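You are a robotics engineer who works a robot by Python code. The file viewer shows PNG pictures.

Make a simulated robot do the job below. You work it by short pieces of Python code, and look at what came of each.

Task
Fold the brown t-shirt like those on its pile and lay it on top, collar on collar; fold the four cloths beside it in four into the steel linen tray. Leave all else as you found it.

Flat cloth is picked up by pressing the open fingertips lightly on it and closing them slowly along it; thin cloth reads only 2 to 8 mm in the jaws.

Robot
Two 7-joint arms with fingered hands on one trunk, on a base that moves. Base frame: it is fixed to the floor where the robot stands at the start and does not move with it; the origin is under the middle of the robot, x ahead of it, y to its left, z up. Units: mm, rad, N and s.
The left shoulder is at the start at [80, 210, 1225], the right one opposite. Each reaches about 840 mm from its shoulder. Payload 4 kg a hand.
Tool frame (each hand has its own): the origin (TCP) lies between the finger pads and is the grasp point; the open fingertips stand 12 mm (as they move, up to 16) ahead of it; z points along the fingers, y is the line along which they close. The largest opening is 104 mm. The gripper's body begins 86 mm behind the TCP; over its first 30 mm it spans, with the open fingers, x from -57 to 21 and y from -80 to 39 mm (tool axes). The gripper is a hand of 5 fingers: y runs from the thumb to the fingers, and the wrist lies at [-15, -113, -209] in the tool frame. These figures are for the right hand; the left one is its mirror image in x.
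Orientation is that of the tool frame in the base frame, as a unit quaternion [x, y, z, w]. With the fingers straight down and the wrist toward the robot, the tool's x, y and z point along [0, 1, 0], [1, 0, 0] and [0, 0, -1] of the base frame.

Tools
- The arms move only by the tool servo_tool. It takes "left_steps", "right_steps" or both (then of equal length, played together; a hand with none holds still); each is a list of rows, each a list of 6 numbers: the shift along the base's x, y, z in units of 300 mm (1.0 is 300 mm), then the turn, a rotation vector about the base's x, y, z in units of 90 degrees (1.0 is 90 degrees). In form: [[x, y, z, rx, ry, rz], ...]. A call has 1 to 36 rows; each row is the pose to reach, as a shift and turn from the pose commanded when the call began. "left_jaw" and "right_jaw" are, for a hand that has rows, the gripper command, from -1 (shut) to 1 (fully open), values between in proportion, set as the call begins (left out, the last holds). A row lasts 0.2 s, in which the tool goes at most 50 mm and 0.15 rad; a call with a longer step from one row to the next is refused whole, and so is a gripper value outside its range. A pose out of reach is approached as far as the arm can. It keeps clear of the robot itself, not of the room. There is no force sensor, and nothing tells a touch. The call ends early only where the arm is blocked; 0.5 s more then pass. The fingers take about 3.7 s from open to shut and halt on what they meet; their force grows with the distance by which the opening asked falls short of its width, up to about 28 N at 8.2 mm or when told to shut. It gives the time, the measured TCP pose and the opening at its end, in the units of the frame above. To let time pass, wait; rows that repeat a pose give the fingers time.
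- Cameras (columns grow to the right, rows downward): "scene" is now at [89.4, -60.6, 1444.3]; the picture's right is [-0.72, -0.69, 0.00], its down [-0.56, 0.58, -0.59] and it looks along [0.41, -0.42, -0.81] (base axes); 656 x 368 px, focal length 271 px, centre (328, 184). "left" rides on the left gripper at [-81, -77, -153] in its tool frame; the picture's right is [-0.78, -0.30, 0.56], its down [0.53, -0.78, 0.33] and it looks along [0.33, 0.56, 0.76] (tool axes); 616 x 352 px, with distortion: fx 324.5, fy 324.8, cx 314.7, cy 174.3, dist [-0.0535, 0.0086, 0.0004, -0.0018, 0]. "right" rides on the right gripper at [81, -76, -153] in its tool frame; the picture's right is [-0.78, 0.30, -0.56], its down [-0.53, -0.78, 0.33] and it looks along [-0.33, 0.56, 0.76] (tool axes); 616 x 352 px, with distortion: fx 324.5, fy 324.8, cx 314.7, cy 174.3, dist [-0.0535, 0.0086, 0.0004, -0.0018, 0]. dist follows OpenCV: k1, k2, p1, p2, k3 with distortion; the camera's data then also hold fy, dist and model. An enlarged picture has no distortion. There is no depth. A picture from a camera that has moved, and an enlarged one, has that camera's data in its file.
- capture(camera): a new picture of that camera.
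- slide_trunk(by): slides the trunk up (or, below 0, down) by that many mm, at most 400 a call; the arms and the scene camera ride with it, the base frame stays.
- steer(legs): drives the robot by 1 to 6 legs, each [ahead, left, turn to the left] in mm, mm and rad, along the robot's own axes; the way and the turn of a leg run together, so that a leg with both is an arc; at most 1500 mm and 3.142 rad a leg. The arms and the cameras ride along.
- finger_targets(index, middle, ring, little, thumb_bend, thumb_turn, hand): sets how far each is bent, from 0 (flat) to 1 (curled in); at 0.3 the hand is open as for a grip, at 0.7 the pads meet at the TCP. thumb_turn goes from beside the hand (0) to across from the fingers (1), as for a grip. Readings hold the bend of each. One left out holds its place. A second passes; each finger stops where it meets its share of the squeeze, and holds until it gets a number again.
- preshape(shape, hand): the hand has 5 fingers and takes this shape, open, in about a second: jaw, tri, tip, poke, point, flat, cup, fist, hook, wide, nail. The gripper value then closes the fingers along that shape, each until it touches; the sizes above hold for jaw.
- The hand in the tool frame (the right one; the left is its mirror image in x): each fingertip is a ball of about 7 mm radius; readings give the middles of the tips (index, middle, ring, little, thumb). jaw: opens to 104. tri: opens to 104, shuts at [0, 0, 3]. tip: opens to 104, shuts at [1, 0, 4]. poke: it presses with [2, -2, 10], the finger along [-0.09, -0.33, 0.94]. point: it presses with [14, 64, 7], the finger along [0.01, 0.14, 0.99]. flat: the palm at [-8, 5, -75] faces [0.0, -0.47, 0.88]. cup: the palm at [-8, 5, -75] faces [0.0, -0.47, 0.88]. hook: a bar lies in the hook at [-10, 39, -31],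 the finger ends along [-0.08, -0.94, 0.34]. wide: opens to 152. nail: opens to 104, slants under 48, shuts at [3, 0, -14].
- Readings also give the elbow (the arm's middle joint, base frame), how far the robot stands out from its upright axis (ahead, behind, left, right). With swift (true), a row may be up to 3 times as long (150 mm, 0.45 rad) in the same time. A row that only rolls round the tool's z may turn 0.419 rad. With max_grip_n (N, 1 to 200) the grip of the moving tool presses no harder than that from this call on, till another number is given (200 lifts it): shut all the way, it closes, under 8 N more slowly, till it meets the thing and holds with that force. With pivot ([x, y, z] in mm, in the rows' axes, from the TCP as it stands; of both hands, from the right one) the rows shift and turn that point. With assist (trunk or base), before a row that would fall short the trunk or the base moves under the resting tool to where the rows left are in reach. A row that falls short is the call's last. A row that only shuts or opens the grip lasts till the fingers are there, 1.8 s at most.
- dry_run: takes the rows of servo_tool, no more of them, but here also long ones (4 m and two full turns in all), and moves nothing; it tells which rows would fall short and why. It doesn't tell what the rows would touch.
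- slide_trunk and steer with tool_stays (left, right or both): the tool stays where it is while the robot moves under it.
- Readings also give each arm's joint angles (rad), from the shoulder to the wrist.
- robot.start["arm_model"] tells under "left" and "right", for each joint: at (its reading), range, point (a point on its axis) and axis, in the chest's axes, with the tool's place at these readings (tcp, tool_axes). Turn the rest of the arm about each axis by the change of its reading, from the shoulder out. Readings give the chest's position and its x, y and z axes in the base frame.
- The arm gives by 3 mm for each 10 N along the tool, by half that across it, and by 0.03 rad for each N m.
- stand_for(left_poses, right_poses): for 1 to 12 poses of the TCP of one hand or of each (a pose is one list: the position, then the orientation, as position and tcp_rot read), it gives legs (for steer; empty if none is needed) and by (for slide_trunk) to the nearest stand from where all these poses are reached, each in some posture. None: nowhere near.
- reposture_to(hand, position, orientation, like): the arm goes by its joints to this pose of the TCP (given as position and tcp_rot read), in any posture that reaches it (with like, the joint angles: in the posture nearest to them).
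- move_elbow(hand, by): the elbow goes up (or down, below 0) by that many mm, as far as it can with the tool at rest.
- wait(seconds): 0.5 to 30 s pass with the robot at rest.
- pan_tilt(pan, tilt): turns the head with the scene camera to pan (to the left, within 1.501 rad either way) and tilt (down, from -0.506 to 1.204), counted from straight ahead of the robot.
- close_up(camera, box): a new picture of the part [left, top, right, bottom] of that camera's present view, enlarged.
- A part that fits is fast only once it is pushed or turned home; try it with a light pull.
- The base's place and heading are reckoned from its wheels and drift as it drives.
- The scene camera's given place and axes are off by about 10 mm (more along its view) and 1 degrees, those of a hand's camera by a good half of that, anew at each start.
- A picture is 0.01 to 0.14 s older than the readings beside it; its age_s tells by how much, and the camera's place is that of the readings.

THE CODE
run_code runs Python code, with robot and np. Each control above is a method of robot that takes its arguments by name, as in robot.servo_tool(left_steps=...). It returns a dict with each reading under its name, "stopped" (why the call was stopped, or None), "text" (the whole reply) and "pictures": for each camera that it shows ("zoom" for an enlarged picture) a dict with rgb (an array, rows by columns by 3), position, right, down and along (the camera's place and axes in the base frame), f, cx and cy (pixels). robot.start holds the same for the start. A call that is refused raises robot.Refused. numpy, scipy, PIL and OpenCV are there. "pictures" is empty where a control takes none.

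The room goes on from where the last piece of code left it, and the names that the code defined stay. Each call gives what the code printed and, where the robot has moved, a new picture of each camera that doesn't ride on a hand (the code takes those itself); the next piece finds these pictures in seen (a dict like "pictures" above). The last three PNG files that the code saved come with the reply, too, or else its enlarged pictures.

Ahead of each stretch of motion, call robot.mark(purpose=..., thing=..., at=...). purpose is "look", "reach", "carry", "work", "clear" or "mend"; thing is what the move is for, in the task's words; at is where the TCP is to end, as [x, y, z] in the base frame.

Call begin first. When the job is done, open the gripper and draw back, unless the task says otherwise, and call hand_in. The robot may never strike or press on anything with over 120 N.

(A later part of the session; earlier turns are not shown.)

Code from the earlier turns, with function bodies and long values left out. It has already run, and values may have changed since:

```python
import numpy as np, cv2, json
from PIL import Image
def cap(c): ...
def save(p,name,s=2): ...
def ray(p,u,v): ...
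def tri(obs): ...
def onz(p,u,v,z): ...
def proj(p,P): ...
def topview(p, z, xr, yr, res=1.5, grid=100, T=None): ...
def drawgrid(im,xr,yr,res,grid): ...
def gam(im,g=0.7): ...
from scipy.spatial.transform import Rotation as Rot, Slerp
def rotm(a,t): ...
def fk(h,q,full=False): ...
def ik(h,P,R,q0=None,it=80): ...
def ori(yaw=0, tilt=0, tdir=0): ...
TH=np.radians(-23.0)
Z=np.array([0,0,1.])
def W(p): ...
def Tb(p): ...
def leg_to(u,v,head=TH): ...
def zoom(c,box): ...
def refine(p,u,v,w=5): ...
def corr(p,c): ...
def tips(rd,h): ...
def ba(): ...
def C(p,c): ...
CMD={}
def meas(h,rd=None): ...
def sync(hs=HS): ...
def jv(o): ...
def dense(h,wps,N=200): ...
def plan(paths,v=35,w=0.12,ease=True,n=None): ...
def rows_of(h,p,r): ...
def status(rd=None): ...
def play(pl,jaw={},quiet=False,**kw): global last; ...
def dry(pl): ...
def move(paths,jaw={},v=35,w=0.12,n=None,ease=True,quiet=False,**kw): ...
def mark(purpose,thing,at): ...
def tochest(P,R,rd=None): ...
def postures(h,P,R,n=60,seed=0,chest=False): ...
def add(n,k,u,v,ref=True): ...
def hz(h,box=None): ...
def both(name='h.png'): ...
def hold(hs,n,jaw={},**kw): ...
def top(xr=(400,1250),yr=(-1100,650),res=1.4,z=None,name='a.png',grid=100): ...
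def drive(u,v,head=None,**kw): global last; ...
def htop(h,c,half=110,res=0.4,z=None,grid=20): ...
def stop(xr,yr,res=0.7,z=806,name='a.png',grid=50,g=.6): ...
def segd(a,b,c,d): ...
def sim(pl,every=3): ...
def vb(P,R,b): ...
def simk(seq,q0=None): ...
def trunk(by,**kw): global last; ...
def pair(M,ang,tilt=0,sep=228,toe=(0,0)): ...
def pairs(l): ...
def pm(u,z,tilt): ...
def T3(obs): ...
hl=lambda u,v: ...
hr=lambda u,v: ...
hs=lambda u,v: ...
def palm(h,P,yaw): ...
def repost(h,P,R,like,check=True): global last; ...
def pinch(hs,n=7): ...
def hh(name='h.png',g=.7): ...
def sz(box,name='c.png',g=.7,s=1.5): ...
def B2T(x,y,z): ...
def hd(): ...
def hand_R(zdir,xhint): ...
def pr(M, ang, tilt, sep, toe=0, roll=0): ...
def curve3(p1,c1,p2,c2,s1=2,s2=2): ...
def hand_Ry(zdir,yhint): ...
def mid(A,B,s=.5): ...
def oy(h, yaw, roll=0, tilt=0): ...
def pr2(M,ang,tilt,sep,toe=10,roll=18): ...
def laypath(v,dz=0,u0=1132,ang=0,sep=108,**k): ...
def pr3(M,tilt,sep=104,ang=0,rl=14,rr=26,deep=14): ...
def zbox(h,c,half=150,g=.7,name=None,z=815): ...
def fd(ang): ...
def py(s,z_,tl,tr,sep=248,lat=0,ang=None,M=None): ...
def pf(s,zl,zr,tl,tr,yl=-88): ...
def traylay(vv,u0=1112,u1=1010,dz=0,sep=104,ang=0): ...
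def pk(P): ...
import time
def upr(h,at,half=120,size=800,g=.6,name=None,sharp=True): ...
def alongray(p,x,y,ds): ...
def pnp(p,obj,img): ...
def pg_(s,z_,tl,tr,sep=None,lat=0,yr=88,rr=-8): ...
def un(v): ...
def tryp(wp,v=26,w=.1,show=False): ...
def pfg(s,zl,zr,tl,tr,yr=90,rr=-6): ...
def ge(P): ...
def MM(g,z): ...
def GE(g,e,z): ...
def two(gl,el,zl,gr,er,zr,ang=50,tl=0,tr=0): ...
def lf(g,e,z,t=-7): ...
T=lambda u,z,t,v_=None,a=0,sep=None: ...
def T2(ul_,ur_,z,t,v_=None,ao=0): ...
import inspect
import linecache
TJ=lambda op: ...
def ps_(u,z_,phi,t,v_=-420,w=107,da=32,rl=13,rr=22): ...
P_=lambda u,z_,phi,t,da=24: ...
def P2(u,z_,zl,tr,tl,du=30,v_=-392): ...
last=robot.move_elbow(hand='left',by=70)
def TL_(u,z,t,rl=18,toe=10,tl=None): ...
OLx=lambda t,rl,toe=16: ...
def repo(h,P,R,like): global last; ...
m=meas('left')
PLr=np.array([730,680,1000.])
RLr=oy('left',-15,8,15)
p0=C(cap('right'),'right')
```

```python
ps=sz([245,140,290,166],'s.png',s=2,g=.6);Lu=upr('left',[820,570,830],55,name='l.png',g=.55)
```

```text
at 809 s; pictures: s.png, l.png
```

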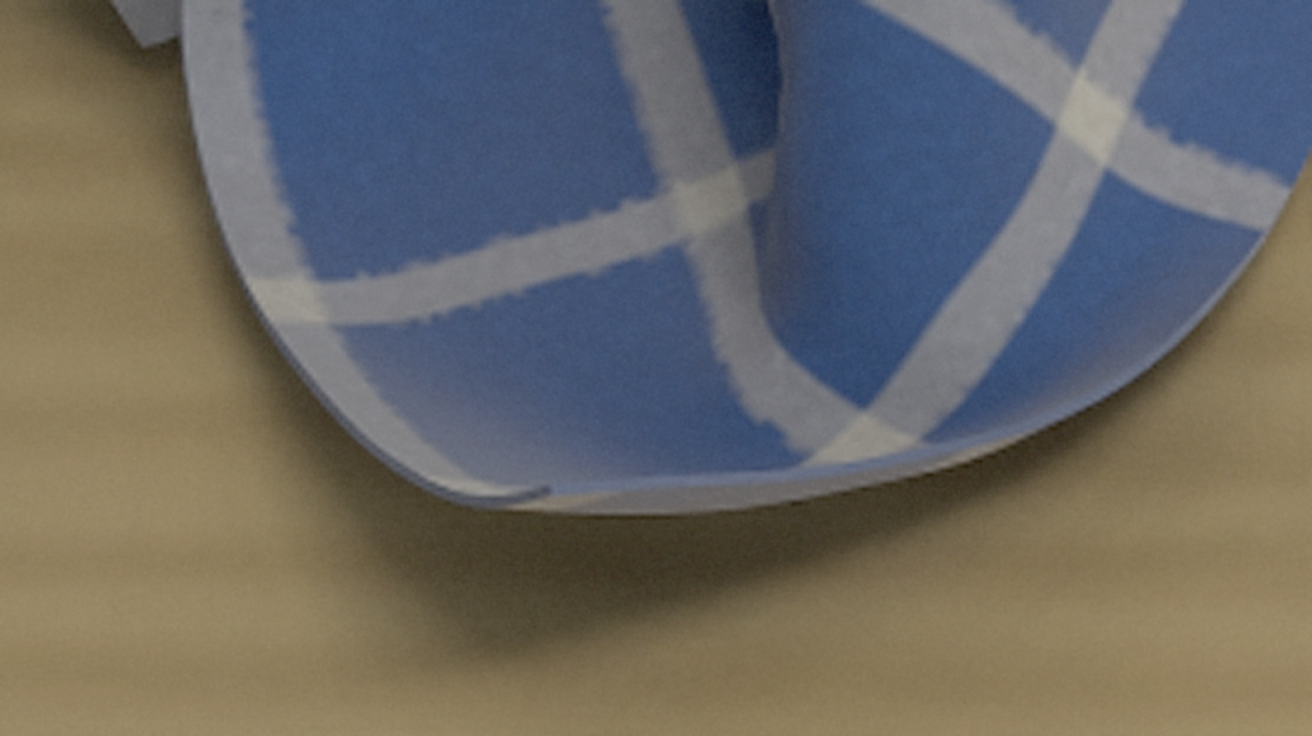

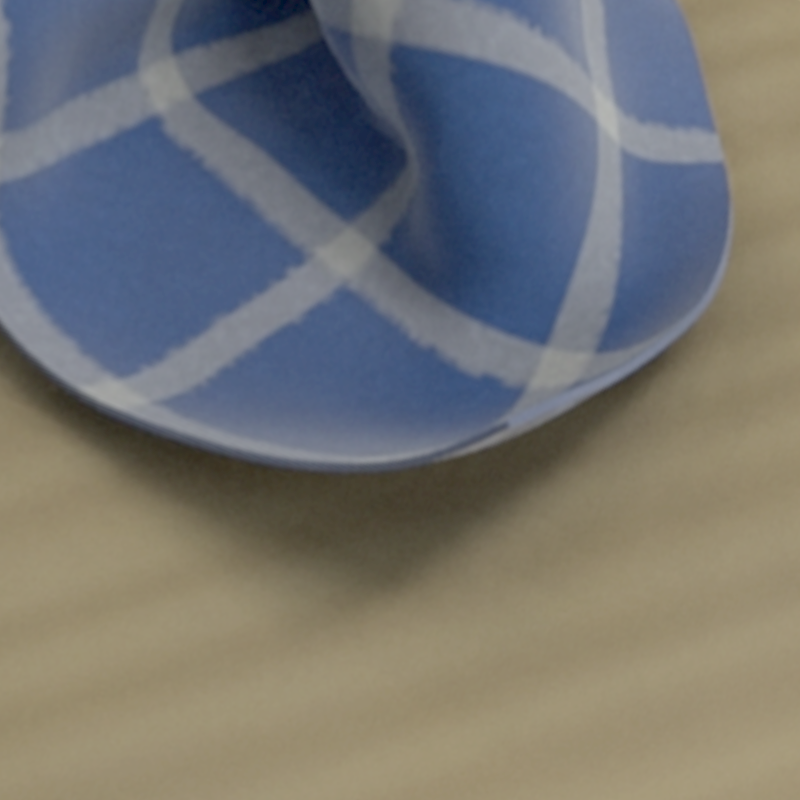

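```python
for nm,a,b_ in [('tip',(550,490),(508,426)),('edge x1',(290,300),(115,395)),('x',(705,205),(347,252)),('x0',(860,440),(565,368)),('x2',(1095,120),(605,120)),('edge x0',(550,503),(455,457))]:
    print(nm,T3([(ps,a[0]/2,a[1]/2),(Lu,*b_)]))
curve3(ps,[(350,430),(420,483),(480,503)],Lu,[(60,385),(140,428),(230,456),(320,470),(390,468),(450,452),(508,426)],2,1)
```

```text
tip (array([806.2, 559.8, 835.8]), [0.0, 0.0])
edge x1 (array([855.6, 601.7, 803.8]), [0.2, 0.2])
x (array([872. , 558.4, 800.3]), [0.4, 0.4])
x0 (array([836.8, 536.6, 802.9]), [0.2, 0.2])
x2 (array([875.4, 513.4, 810.6]), [0.2, 0.2])
edge x0 (array([814.6, 563.9, 821.3]), [0.4, 0.4])
(350, 430) [([830.9, 589.5, 812.7], 0.0)]
(420, 483) [([818.4, 578.5, 820.3], 0.0)]
(480, 503) [([807.0, 567.9, 832.8], 0.2)]
at 809 s; pictures: none, as the robot has not moved
```

```python
Pg=np.array([819.5,561,822.5]);OG=oy('left',-12,0,25)
pl=plan({'left':[(Pg-75*OG[:,2]+[-5,12,5],mid(CMD['left'][1],OG,.8)),(Pg-32*OG[:,2],OG)]},v=28)
r=dry(pl);sim(pl,10)
if 'every row is in reach' in r['text']:
    mark('reach','blue cloth (corner)',Pg)
    last=robot.preshape(shape='jaw',hand='left')
    play(pl,{'left':30},max_grip_n=200)
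    print(last['left_opening'],Tb(tips(last,'left')).round(0).tolist())
    Lu=upr('left',[815,560,830],55,name='l.png',g=.55);ps=sz([235,130,300,170],'s.png',s=2,g=.6)
```

```text
9 rows: every row is in reach
left fingertips at the last pose, as now bent (base frame): [[986.0, 187.0, 861.0], [948.0, 224.0, 892.0], [953.0, 241.0, 898.0], [956.0, 253.0, 904.0], [940.0, 219.0, 836.0]]
0  l [733. 670. 994.] e0/0.00 elb[ 157.  258. -286.] q4 1.83 q6 -1.58 | r [ 934.  193. 1039.] e0/0.00 elb[ 300. -411.   10.] q4 1.21 q6 -0.57 | gap 320 0 0
8  l [806. 564. 852.] e0/0.00 elb[  86.  216. -301.] q4 1.55 q6 -0.65 | r [ 934.  193. 1039.] e0/0.00 elb[ 300. -411.   10.] q4 1.21 q6 -0.57 | gap 320 0 0
left [805.9 563.2 851.7] err [-0.4 -0.6  0.2] [ 0. -0.  0.] open 28.8 elbow [324. 575. 953.] q [ 0.27  0.09 -0.13  1.56  0.54 -0.65 -0.61]
right [ 930.7  196.9 1039.6] err [-3.2  4.2  0.2] [-0.008  0.005  0.002] open 47.7 elbow [ 545.  -49. 1267.] q [ 0.67  1.6  -1.75  1.24  1.33 -0.59  0.66]
t 812.6 base [245. 361.] 0.5 chest z 1253.8 stopped None
28.8 [[825.0, 553.0, 858.0], [829.0, 569.0, 857.0], [831.0, 586.0, 861.0], [832.0, 601.0, 874.0], [787.0, 567.0, 839.0]]
at 813 s; pictures: scene, l.png, s.png
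```

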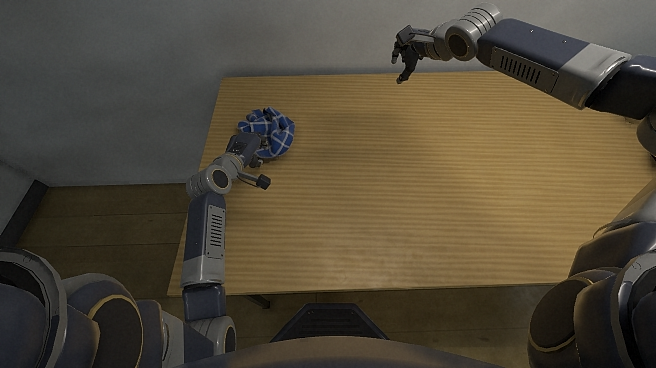

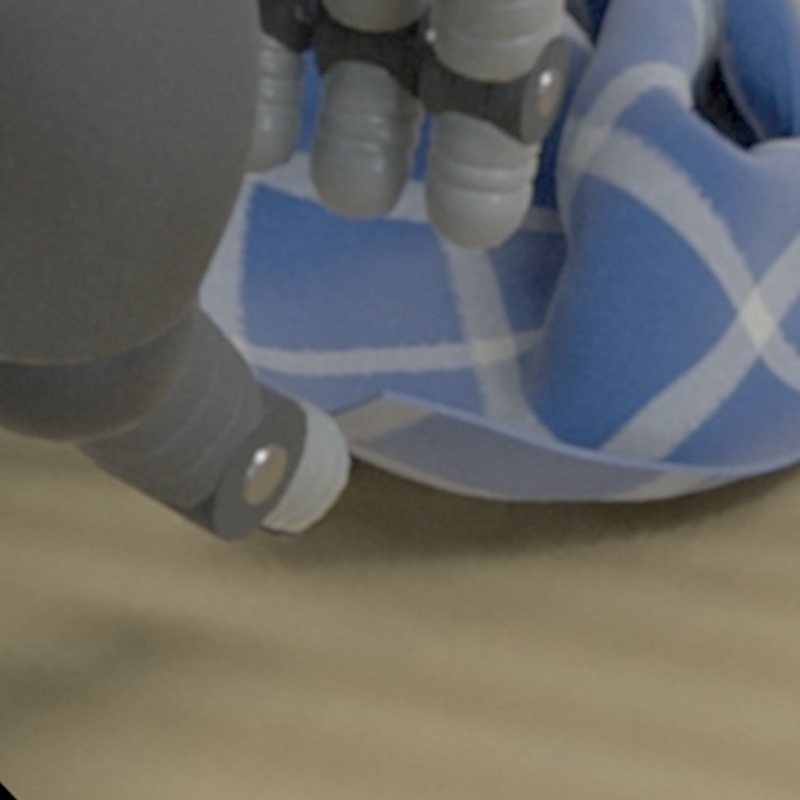

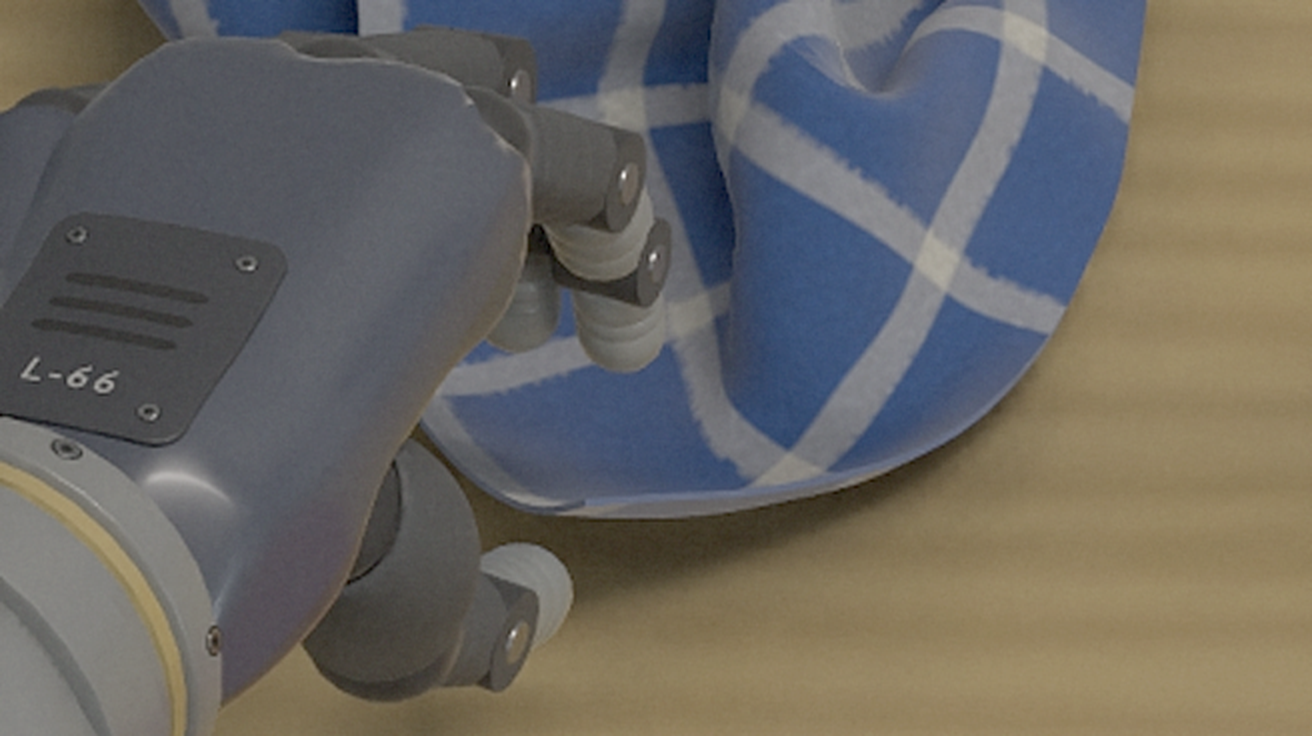

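```python
tip_,e=T3([(ps,585/2,502/2),(Lu,385,394)]);print(tip_,e)
ed=curve3(Lu,[(470,420),(560,446)],ps,[(585,502),(700,497),(800,484),(880,466),(960,425)],1,2)
Pg=np.array([818.5,558.5,822.])+(tip_-[806,560,836])*0.7
print(Pg)
if np.linalg.norm(tip_-[806,560,836])<7:
    move({'left':[(Pg,OG)]},v=12);print(Tb(tips(last,'left')).round(0).tolist())
    a=upr('left',[815,560,825],45,name='a.png',g=.55)
    play(plan({'left':[(Pg+[1,0,-1],OG)]},n=7,ease=False),{'left':0},quiet=True);print(last['left_fingertips'])
    Lu=upr('left',[815,560,825],45,name='l.png',g=.55);ps=sz([235,130,300,170],'s.png',s=2,g=.6)
```

```text
[804.  559.  838.9] [0.0, 0.0]
(470, 420) [([808.7, 548.8, 833.3], 0.1)]
(560, 446) [([815.4, 537.7, 826.3], 0.1)]
[817.1  557.8  824.03]
left [817.8 557.5 824. ] err [ 0.7 -0.3 -0. ] [-0.001  0.001 -0.   ] open 28.8 elbow [333. 577. 954.] q [ 0.25  0.12 -0.14  1.43  0.58 -0.56 -0.65]
right [ 930.7  196.8 1039.7] err [-3.3  4.1  0.3] [-0.008  0.005  0.001] open 47.7 elbow [ 545.  -49. 1267.] q [ 0.67  1.6  -1.75  1.24  1.33 -0.59  0.66]
t 814.4 base [245. 361.] 0.5 chest z 1253.8 stopped None
[[837.0, 547.0, 830.0], [841.0, 564.0, 829.0], [843.0, 580.0, 833.0], [844.0, 595.0, 846.0], [799.0, 561.0, 812.0]]
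[[-6.4, 6.7, 4.8], [10.4, 1.4, 5.1], [27.3, -0.4, 0.4], [43.0, 0.7, -12.4], [0.5, -2.4, 3.9]]
at 817 s; pictures: scene, a.png, l.png, s.png
```

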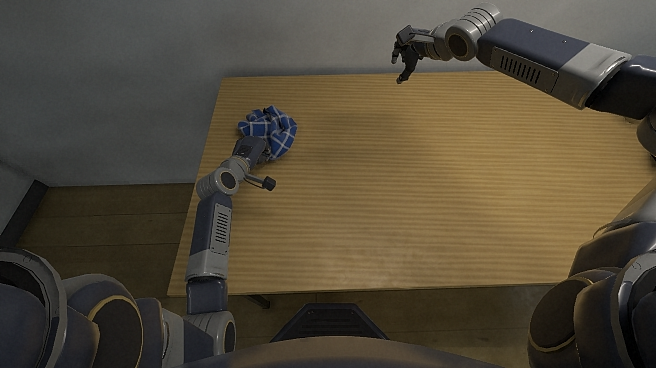

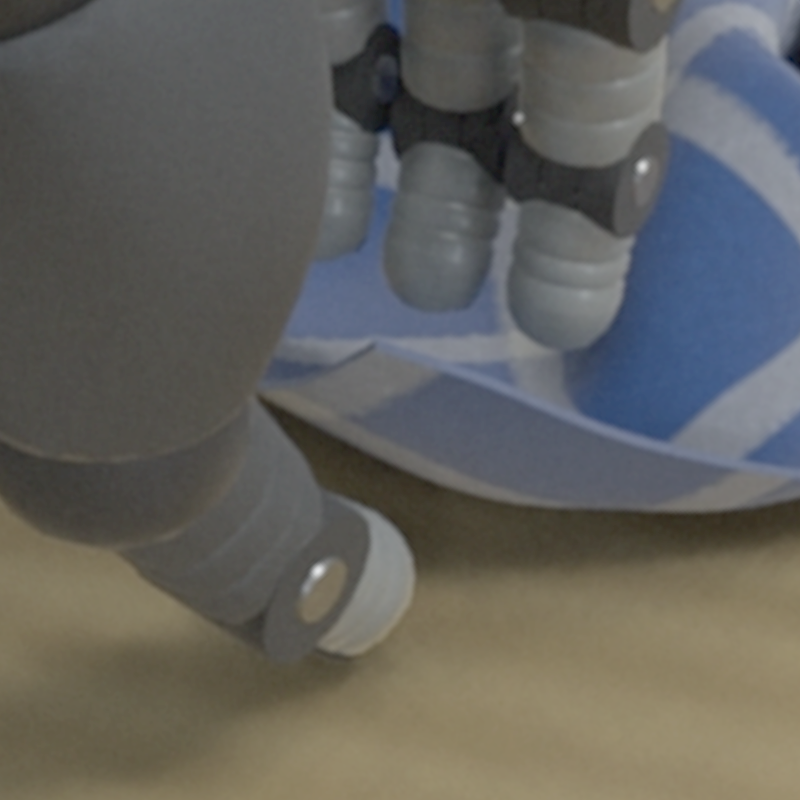

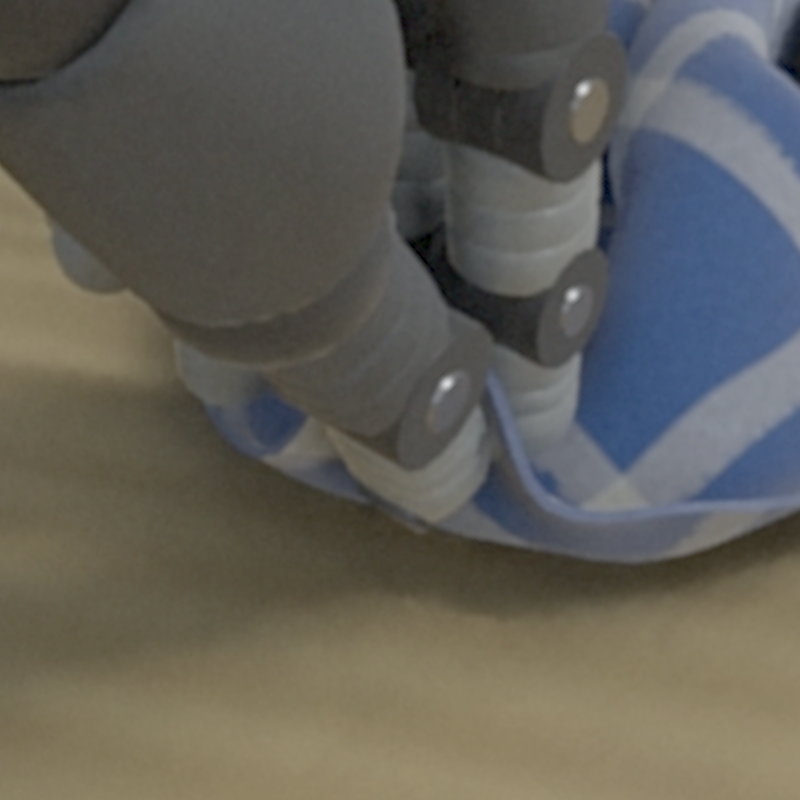

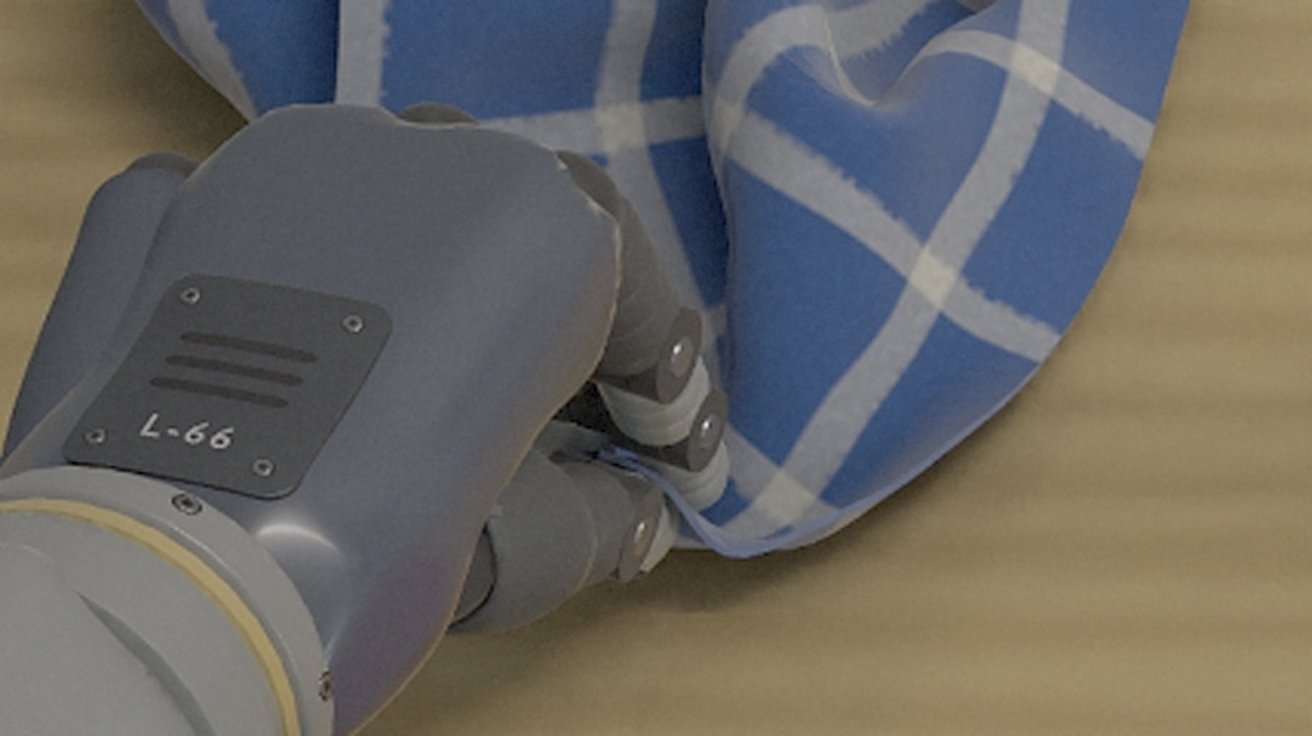

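```python
PH=B2T(571,-23,1232);OH=oy('left',16,5,52)
pl=plan({'left':[([835,545,930],oy('left',-8,0,28)),([840,480,1090],oy('left',2,3,40)),([826,400,1205],oy('left',11,5,49)),(PH,OH)]},v=32)
r=dry(pl)
if 'every row is in reach' in r['text']:
    mark('work','blue cloth (shake out)',PH);play(pl);time.sleep(2)
    ps=sz([250,10,430,200],'s.png',s=2,g=.6);hh();print(last['left_fingertips'])
```

```text
18 rows: every row is in reach
left fingertips at the last pose, as now bent (base frame): [[892.0, -12.0, 1235.0], [892.0, 6.0, 1230.0], [891.0, 23.0, 1230.0], [884.0, 41.0, 1238.0], [886.0, -4.0, 1227.0]]
left [ 815.1  341.5 1231.3] err [-1.  -0.9 -0.7] [-0.001 -0.002  0.   ] open 0.0 elbow [ 497.  475. 1032.] q [-0.53  0.8  -0.35  1.69 -0.96 -1.39  0.75]
right [ 930.8  196.1 1039.5] err [-3.2  3.4  0.1] [-0.006  0.004  0.001] open 47.7 elbow [ 545.  -49. 1267.] q [ 0.67  1.6  -1.75  1.24  1.33 -0.59  0.66]
t 821.7 base [245. 361.] 0.5 chest z 1253.9 stopped None
[[-6.4, 6.7, 4.8], [10.6, 0.9, 4.2], [26.8, -0.7, 1.0], [43.0, 0.7, -12.4], [0.5, -2.4, 3.9]]
at 824 s; pictures: scene, s.png, h.png
```

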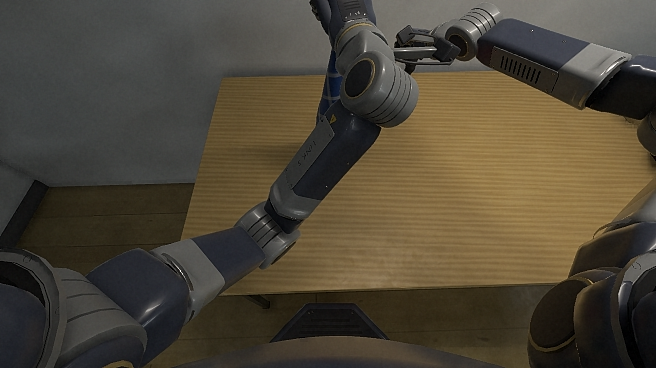

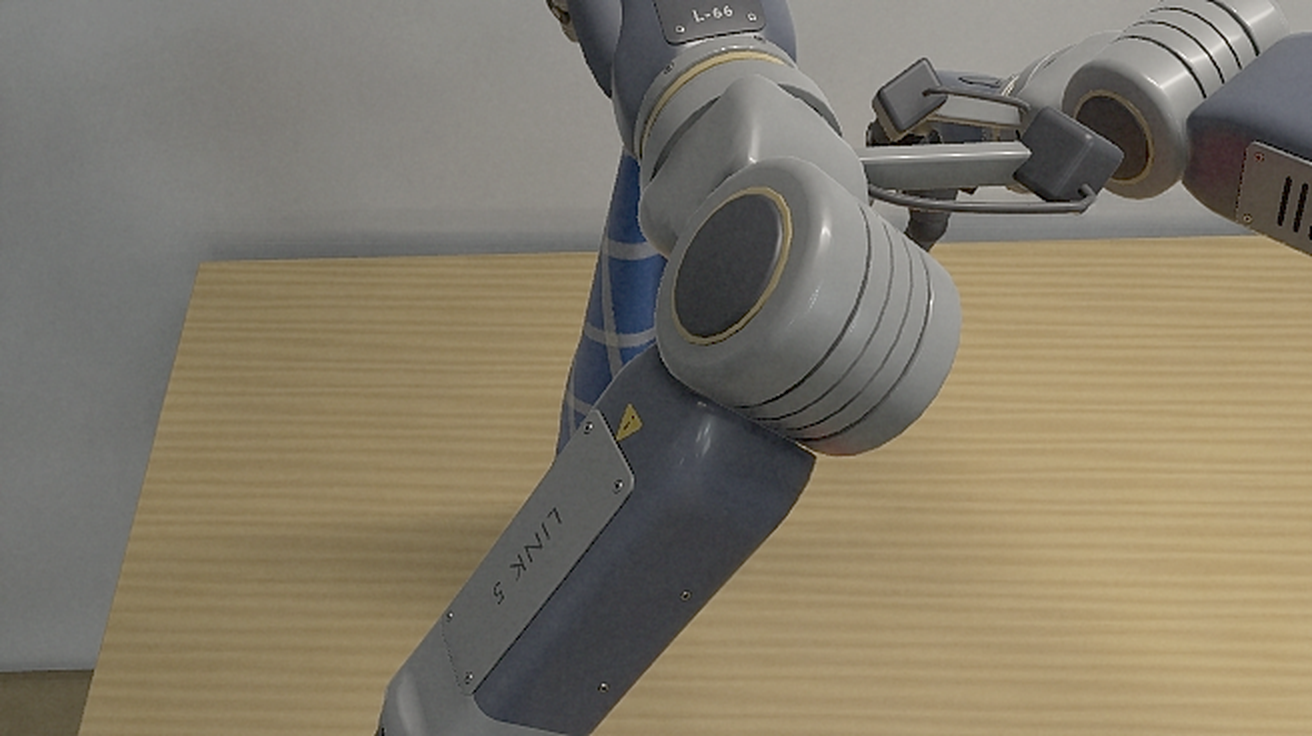

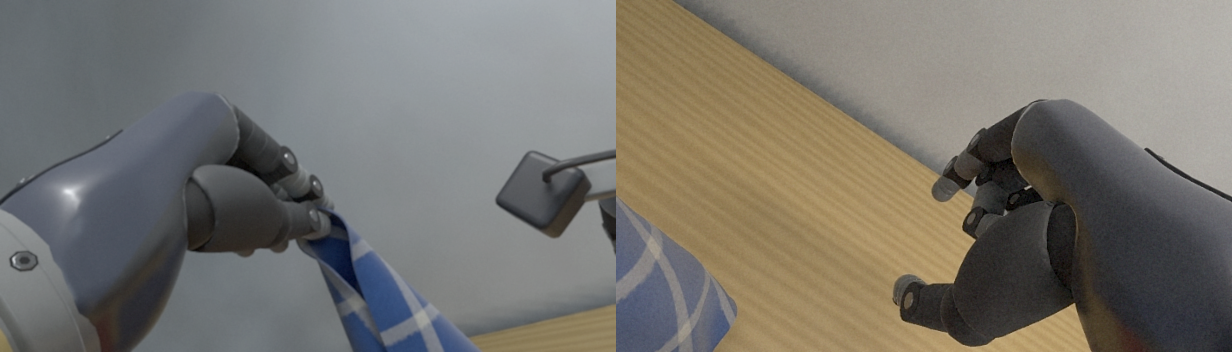

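```python
PR=np.array([668,250,1000.]);OR_=oy('right',70,-45,4)
pl=plan({'right':[([800,150,1020],mid(CMD['right'][1],OR_,.5)),(PR,OR_)]},v=32,w=.12)
r=dry(pl);sim(pl,3)
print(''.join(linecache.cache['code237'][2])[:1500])
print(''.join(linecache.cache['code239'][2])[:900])
```

```text
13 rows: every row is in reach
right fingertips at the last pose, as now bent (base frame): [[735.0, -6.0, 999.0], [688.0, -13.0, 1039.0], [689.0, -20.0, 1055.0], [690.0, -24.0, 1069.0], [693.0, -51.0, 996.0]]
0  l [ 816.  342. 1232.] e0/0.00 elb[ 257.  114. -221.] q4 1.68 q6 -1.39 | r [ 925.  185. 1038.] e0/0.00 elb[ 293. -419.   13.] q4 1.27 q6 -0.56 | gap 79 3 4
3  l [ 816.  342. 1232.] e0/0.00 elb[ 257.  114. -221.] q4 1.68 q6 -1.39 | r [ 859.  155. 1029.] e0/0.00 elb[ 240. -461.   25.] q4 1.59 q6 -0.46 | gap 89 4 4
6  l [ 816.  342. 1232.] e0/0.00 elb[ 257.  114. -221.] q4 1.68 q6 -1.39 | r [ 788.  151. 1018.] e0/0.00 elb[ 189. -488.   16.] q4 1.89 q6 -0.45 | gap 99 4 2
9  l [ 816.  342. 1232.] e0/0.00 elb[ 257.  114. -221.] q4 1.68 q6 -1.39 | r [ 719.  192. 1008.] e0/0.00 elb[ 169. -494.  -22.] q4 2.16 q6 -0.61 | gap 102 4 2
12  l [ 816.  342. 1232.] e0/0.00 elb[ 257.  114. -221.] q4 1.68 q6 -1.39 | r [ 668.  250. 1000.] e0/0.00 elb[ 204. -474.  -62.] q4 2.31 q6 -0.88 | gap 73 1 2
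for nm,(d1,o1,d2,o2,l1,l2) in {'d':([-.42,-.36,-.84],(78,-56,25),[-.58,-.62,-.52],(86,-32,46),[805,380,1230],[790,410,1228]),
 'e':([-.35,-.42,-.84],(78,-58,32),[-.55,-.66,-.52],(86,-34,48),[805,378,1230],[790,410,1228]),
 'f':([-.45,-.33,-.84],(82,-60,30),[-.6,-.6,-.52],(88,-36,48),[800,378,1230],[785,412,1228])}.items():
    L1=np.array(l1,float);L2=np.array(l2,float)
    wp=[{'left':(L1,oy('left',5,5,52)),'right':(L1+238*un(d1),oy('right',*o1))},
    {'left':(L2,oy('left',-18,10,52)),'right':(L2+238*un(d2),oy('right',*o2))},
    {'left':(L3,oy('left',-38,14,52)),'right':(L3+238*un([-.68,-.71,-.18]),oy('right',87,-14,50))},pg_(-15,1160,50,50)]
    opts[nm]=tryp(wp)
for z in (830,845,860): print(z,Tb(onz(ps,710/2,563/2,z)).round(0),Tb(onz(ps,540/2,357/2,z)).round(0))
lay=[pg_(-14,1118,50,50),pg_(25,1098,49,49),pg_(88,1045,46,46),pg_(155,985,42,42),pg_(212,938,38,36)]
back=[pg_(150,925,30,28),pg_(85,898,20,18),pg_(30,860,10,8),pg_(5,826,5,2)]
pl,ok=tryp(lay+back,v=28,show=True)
at 825 s; pictures: scene
```

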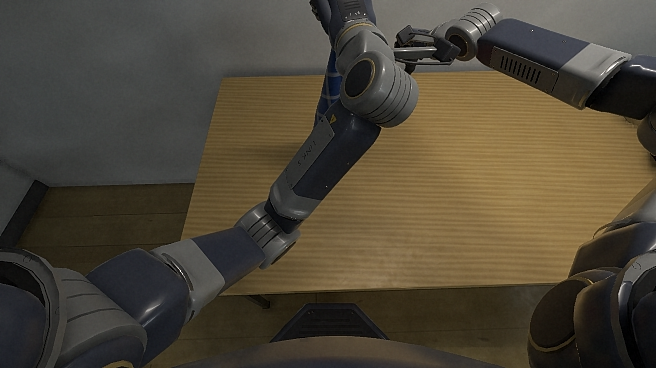

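```python
mark('reach','blue cloth (second corner)',PR)
last=robot.preshape(shape='jaw',hand='right')
play(pl,{'right':50},max_grip_n=200);time.sleep(1)
ur=upr('right',[790,340,980],170,name='r.png');ul=upr('left',[810,340,1050],170,name='l.png')
```

```text
left [ 815.1  341.6 1231.3] err [-0.9 -0.8 -0.7] [-0.001 -0.002  0.   ] open 0.0 elbow [ 497.  475. 1032.] q [-0.53  0.8  -0.35  1.69 -0.96 -1.39  0.75]
right [666.4 253.5 999.5] err [-1.6  3.5 -0.5] [-0.004 -0.003  0.   ] open 50.0 elbow [ 456. -110. 1192.] q [ 1.03  1.33 -2.06  2.32  0.05 -0.91  0.37]
t 829.9 base [245. 361.] 0.5 chest z 1254.5 stopped None
at 830 s; pictures: scene, r.png, l.png
```

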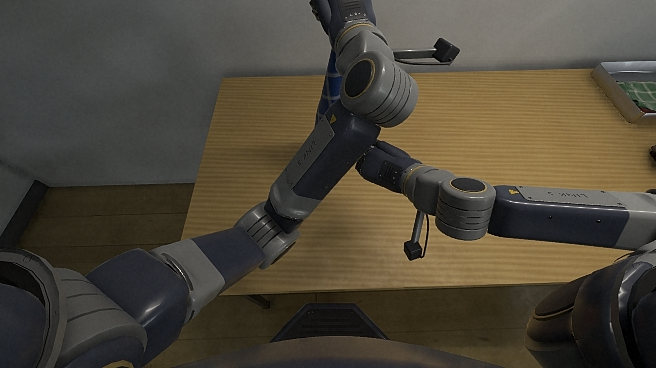

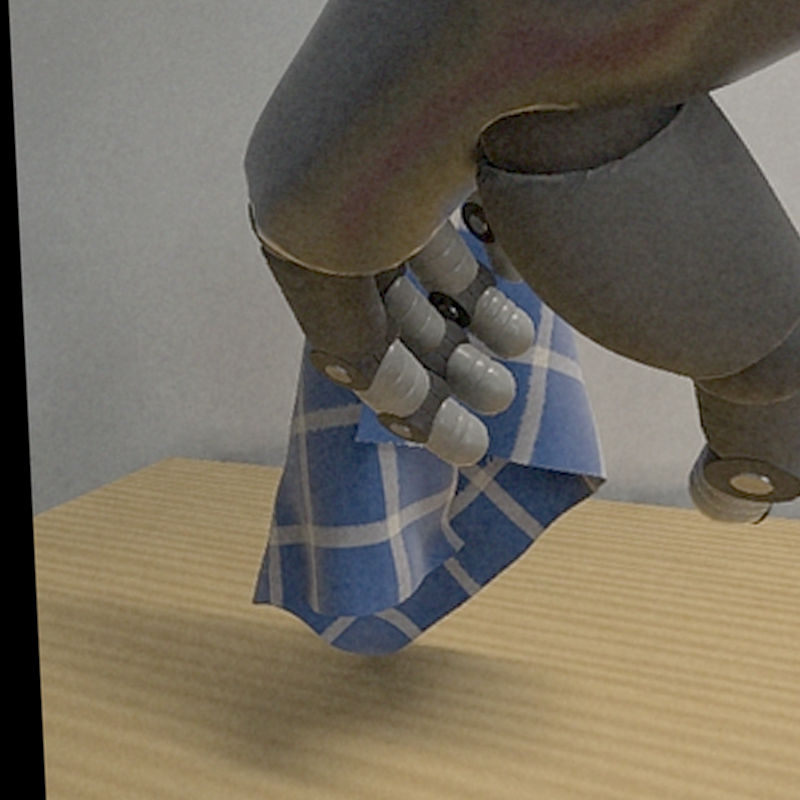

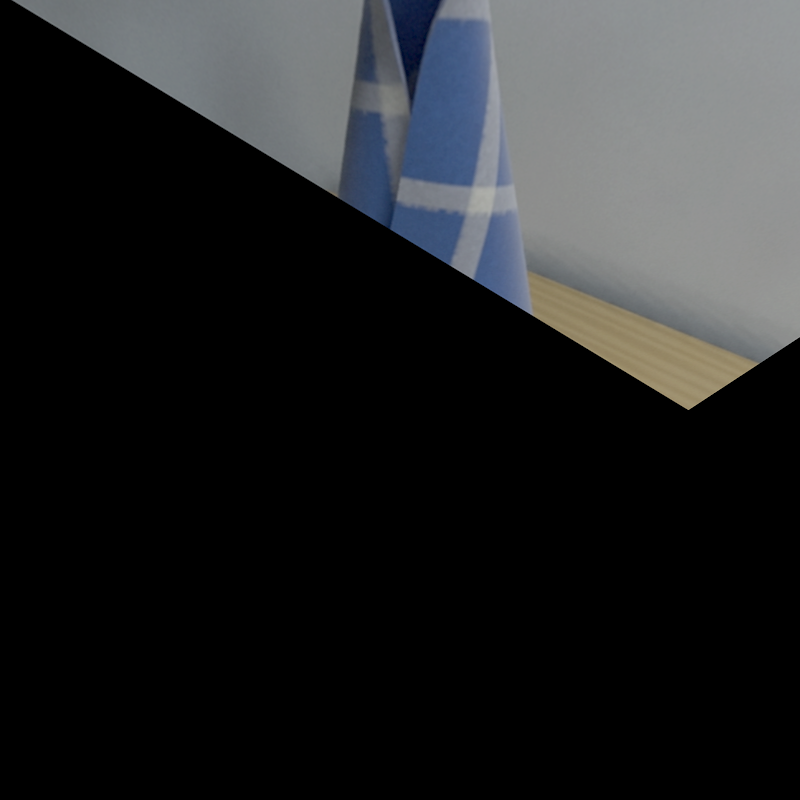

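```python
ur=upr('right',[770,355,975],70,name='r.png');ur1=upr('right',[790,340,980],170,name='a.png')
o,d=ray(ur1,356,441);print(Tb(o).round(0),Tb(d).round(3))
for t in range(220,380,20): P=Tb(o+d*t);print(P.round(0),np.linalg.norm(P-meas('left')[0]).round(),proj(C(cap('scene'),'scene'),o+d*t).round() if t==280 else '')
curve3(ul,[(430,30),(412,110),(400,178),(392,225)],ur1,[(356,441),(364,400),(385,330),(410,265),(440,190),(470,110)],1,1)
ps=sz([300,70,400,200],'s.png',s=2,g=.6)
```

```text
[ 496.  237. 1043.] [ 0.892  0.375 -0.252]
[692. 319. 988.] 274.0 
[710. 327. 983.] 270.0 
[728. 334. 978.] 268.0 
[746. 342. 973.] 268.0 [339. 144.]
[764. 349. 968.] 269.0 
[782. 357. 963.] 271.0 
[800. 364. 958.] 275.0 
[817. 372. 953.] 280.0 
(430, 30) [([1174.4, 534.1, 1003.7], 56.7)]
(412, 110) [([1077.7, 490.2, 1000.1], 41.7)]
(400, 178) [([1004.8, 455.2, 999.9], 30.8)]
(392, 225) [([960.4, 433.9, 1000.1], 24.6)]
at 830 s; pictures: r.png, a.png, s.png
```

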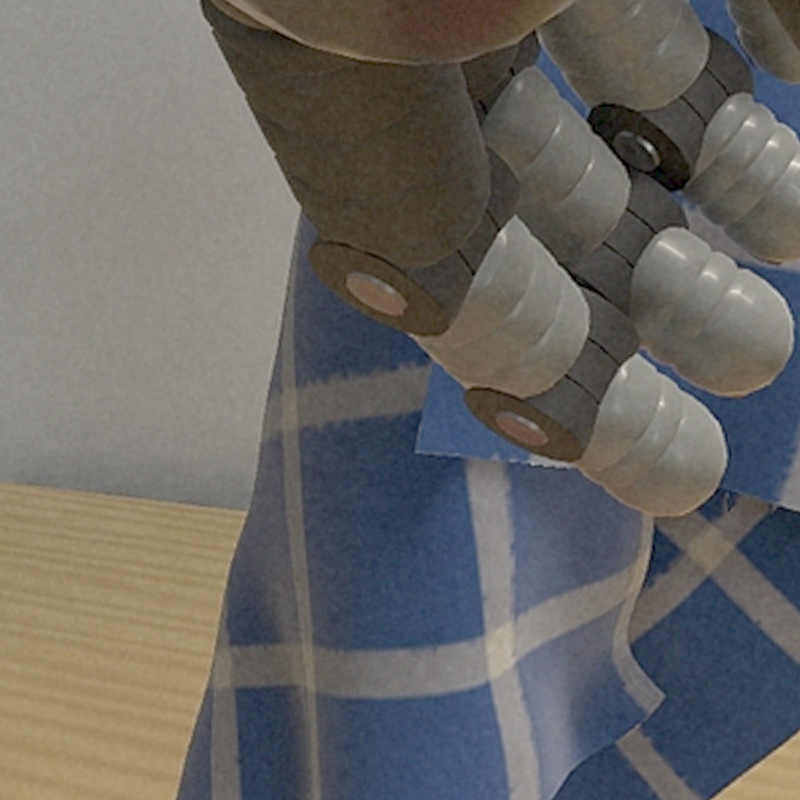

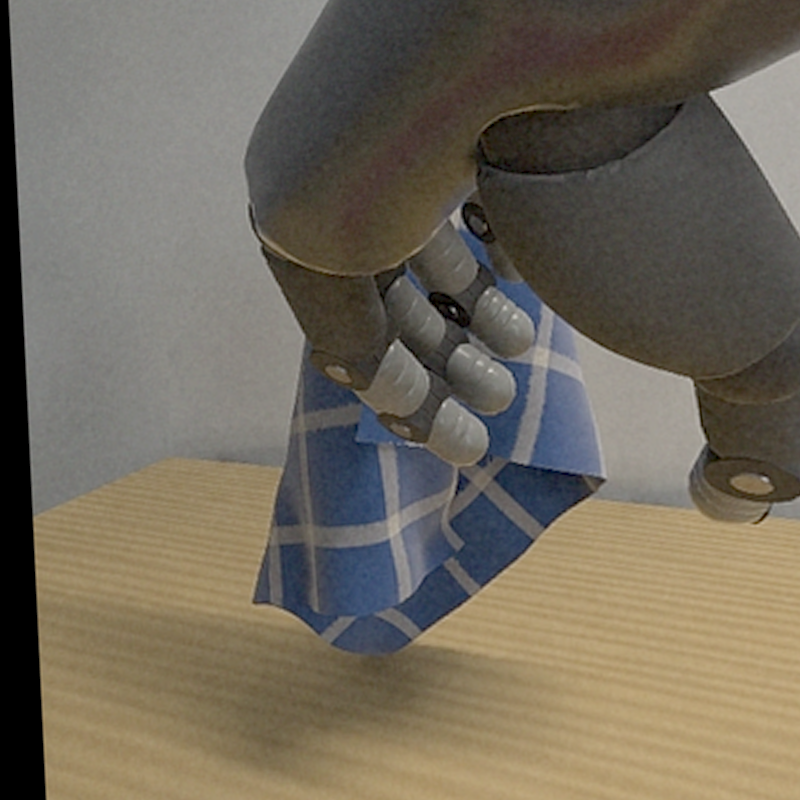

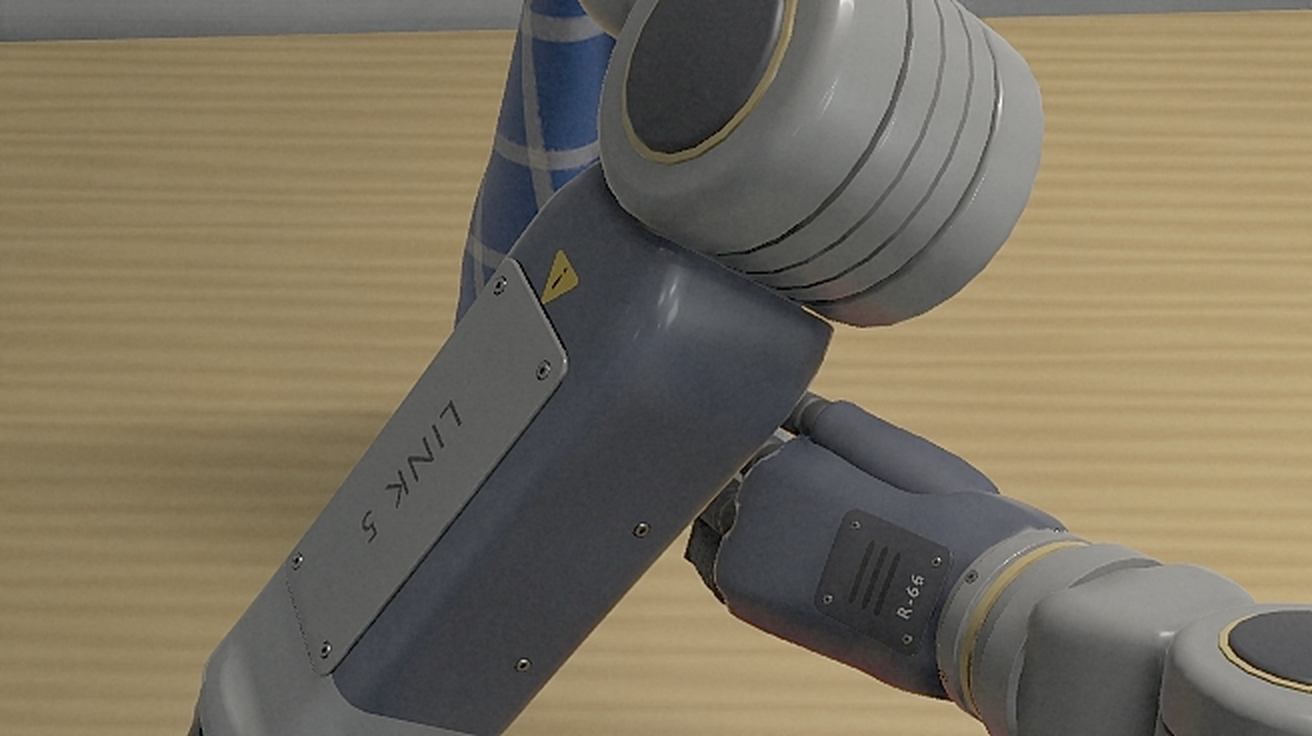

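```python
last=robot.move_elbow(hand='left',by=140);status();time.sleep(1)
ps=sz([290,80,400,190],'s.png',s=2,g=.6);ur1=upr('right',[790,340,980],170,name='a.png')
```

```text
left [ 815.4  342.5 1231.4] err [-0.6  0.1 -0.6] [ 0.    -0.003  0.002] open 0.0 elbow [ 607.  592. 1168.] q [ 0.    1.3  -1.26  1.69 -0.32 -1.8   1.29]
right [666.6 253.7 999.6] err [-1.4  3.7 -0.4] [-0.004 -0.003  0.   ] open 50.0 elbow [ 456. -110. 1192.] q [ 1.03  1.33 -2.05  2.32  0.05 -0.91  0.37]
t 831.6 base [245. 361.] 0.5 chest z 1253.2 stopped None
at 832 s; pictures: scene, s.png, a.png
```

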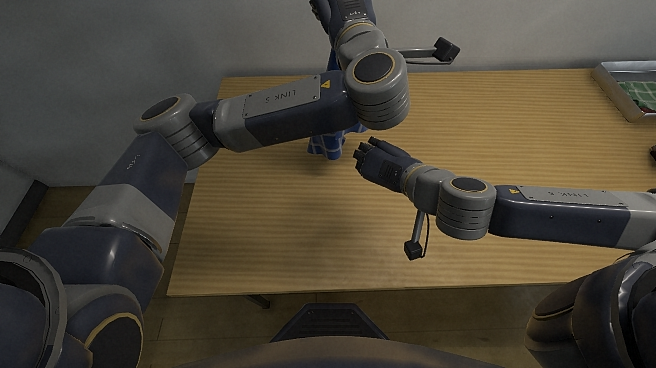

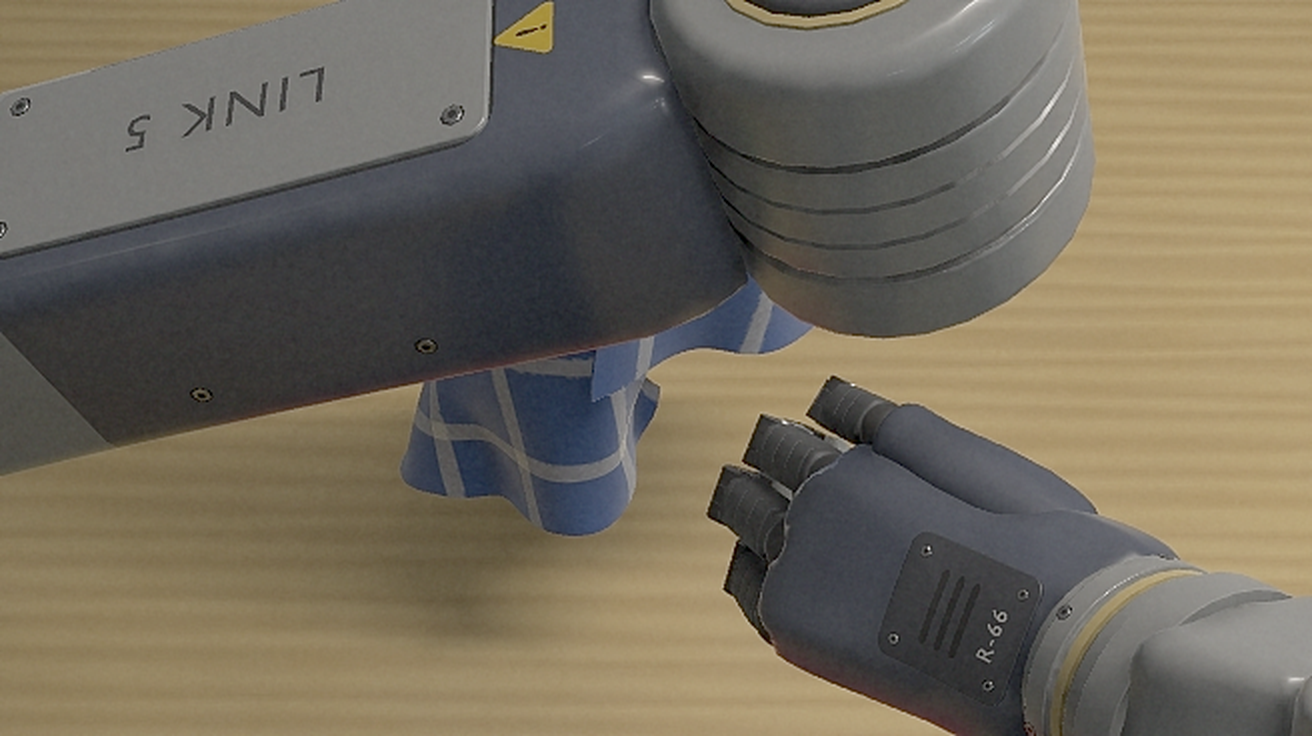

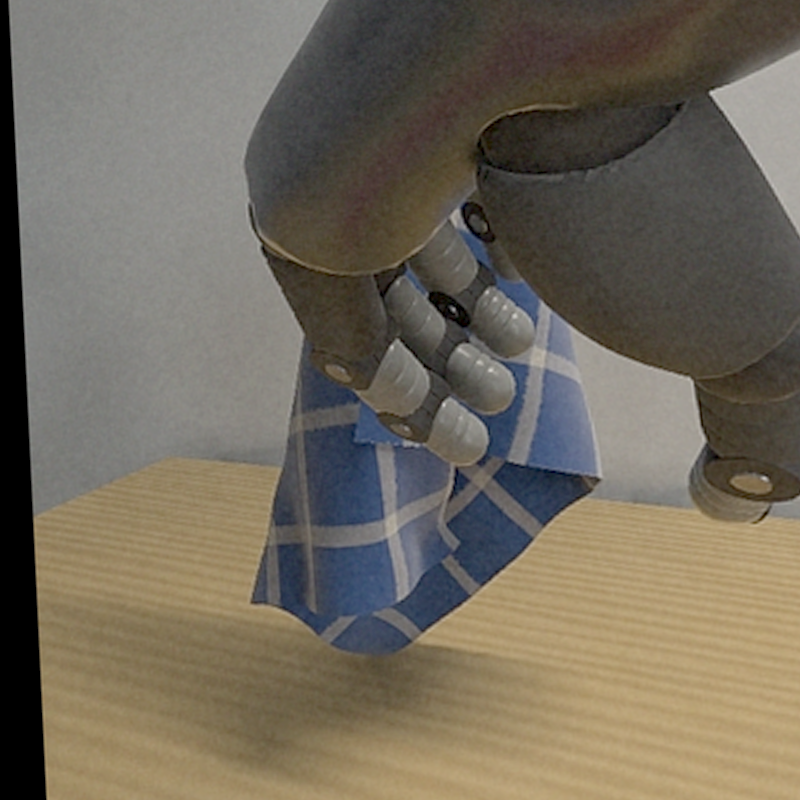

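```python
ps=sz([318,118,372,162],'s.png',s=2,g=.6);ur=upr('right',[780,345,950],90,name='r.png')
```

```text
at 832 s; pictures: s.png, r.png
```

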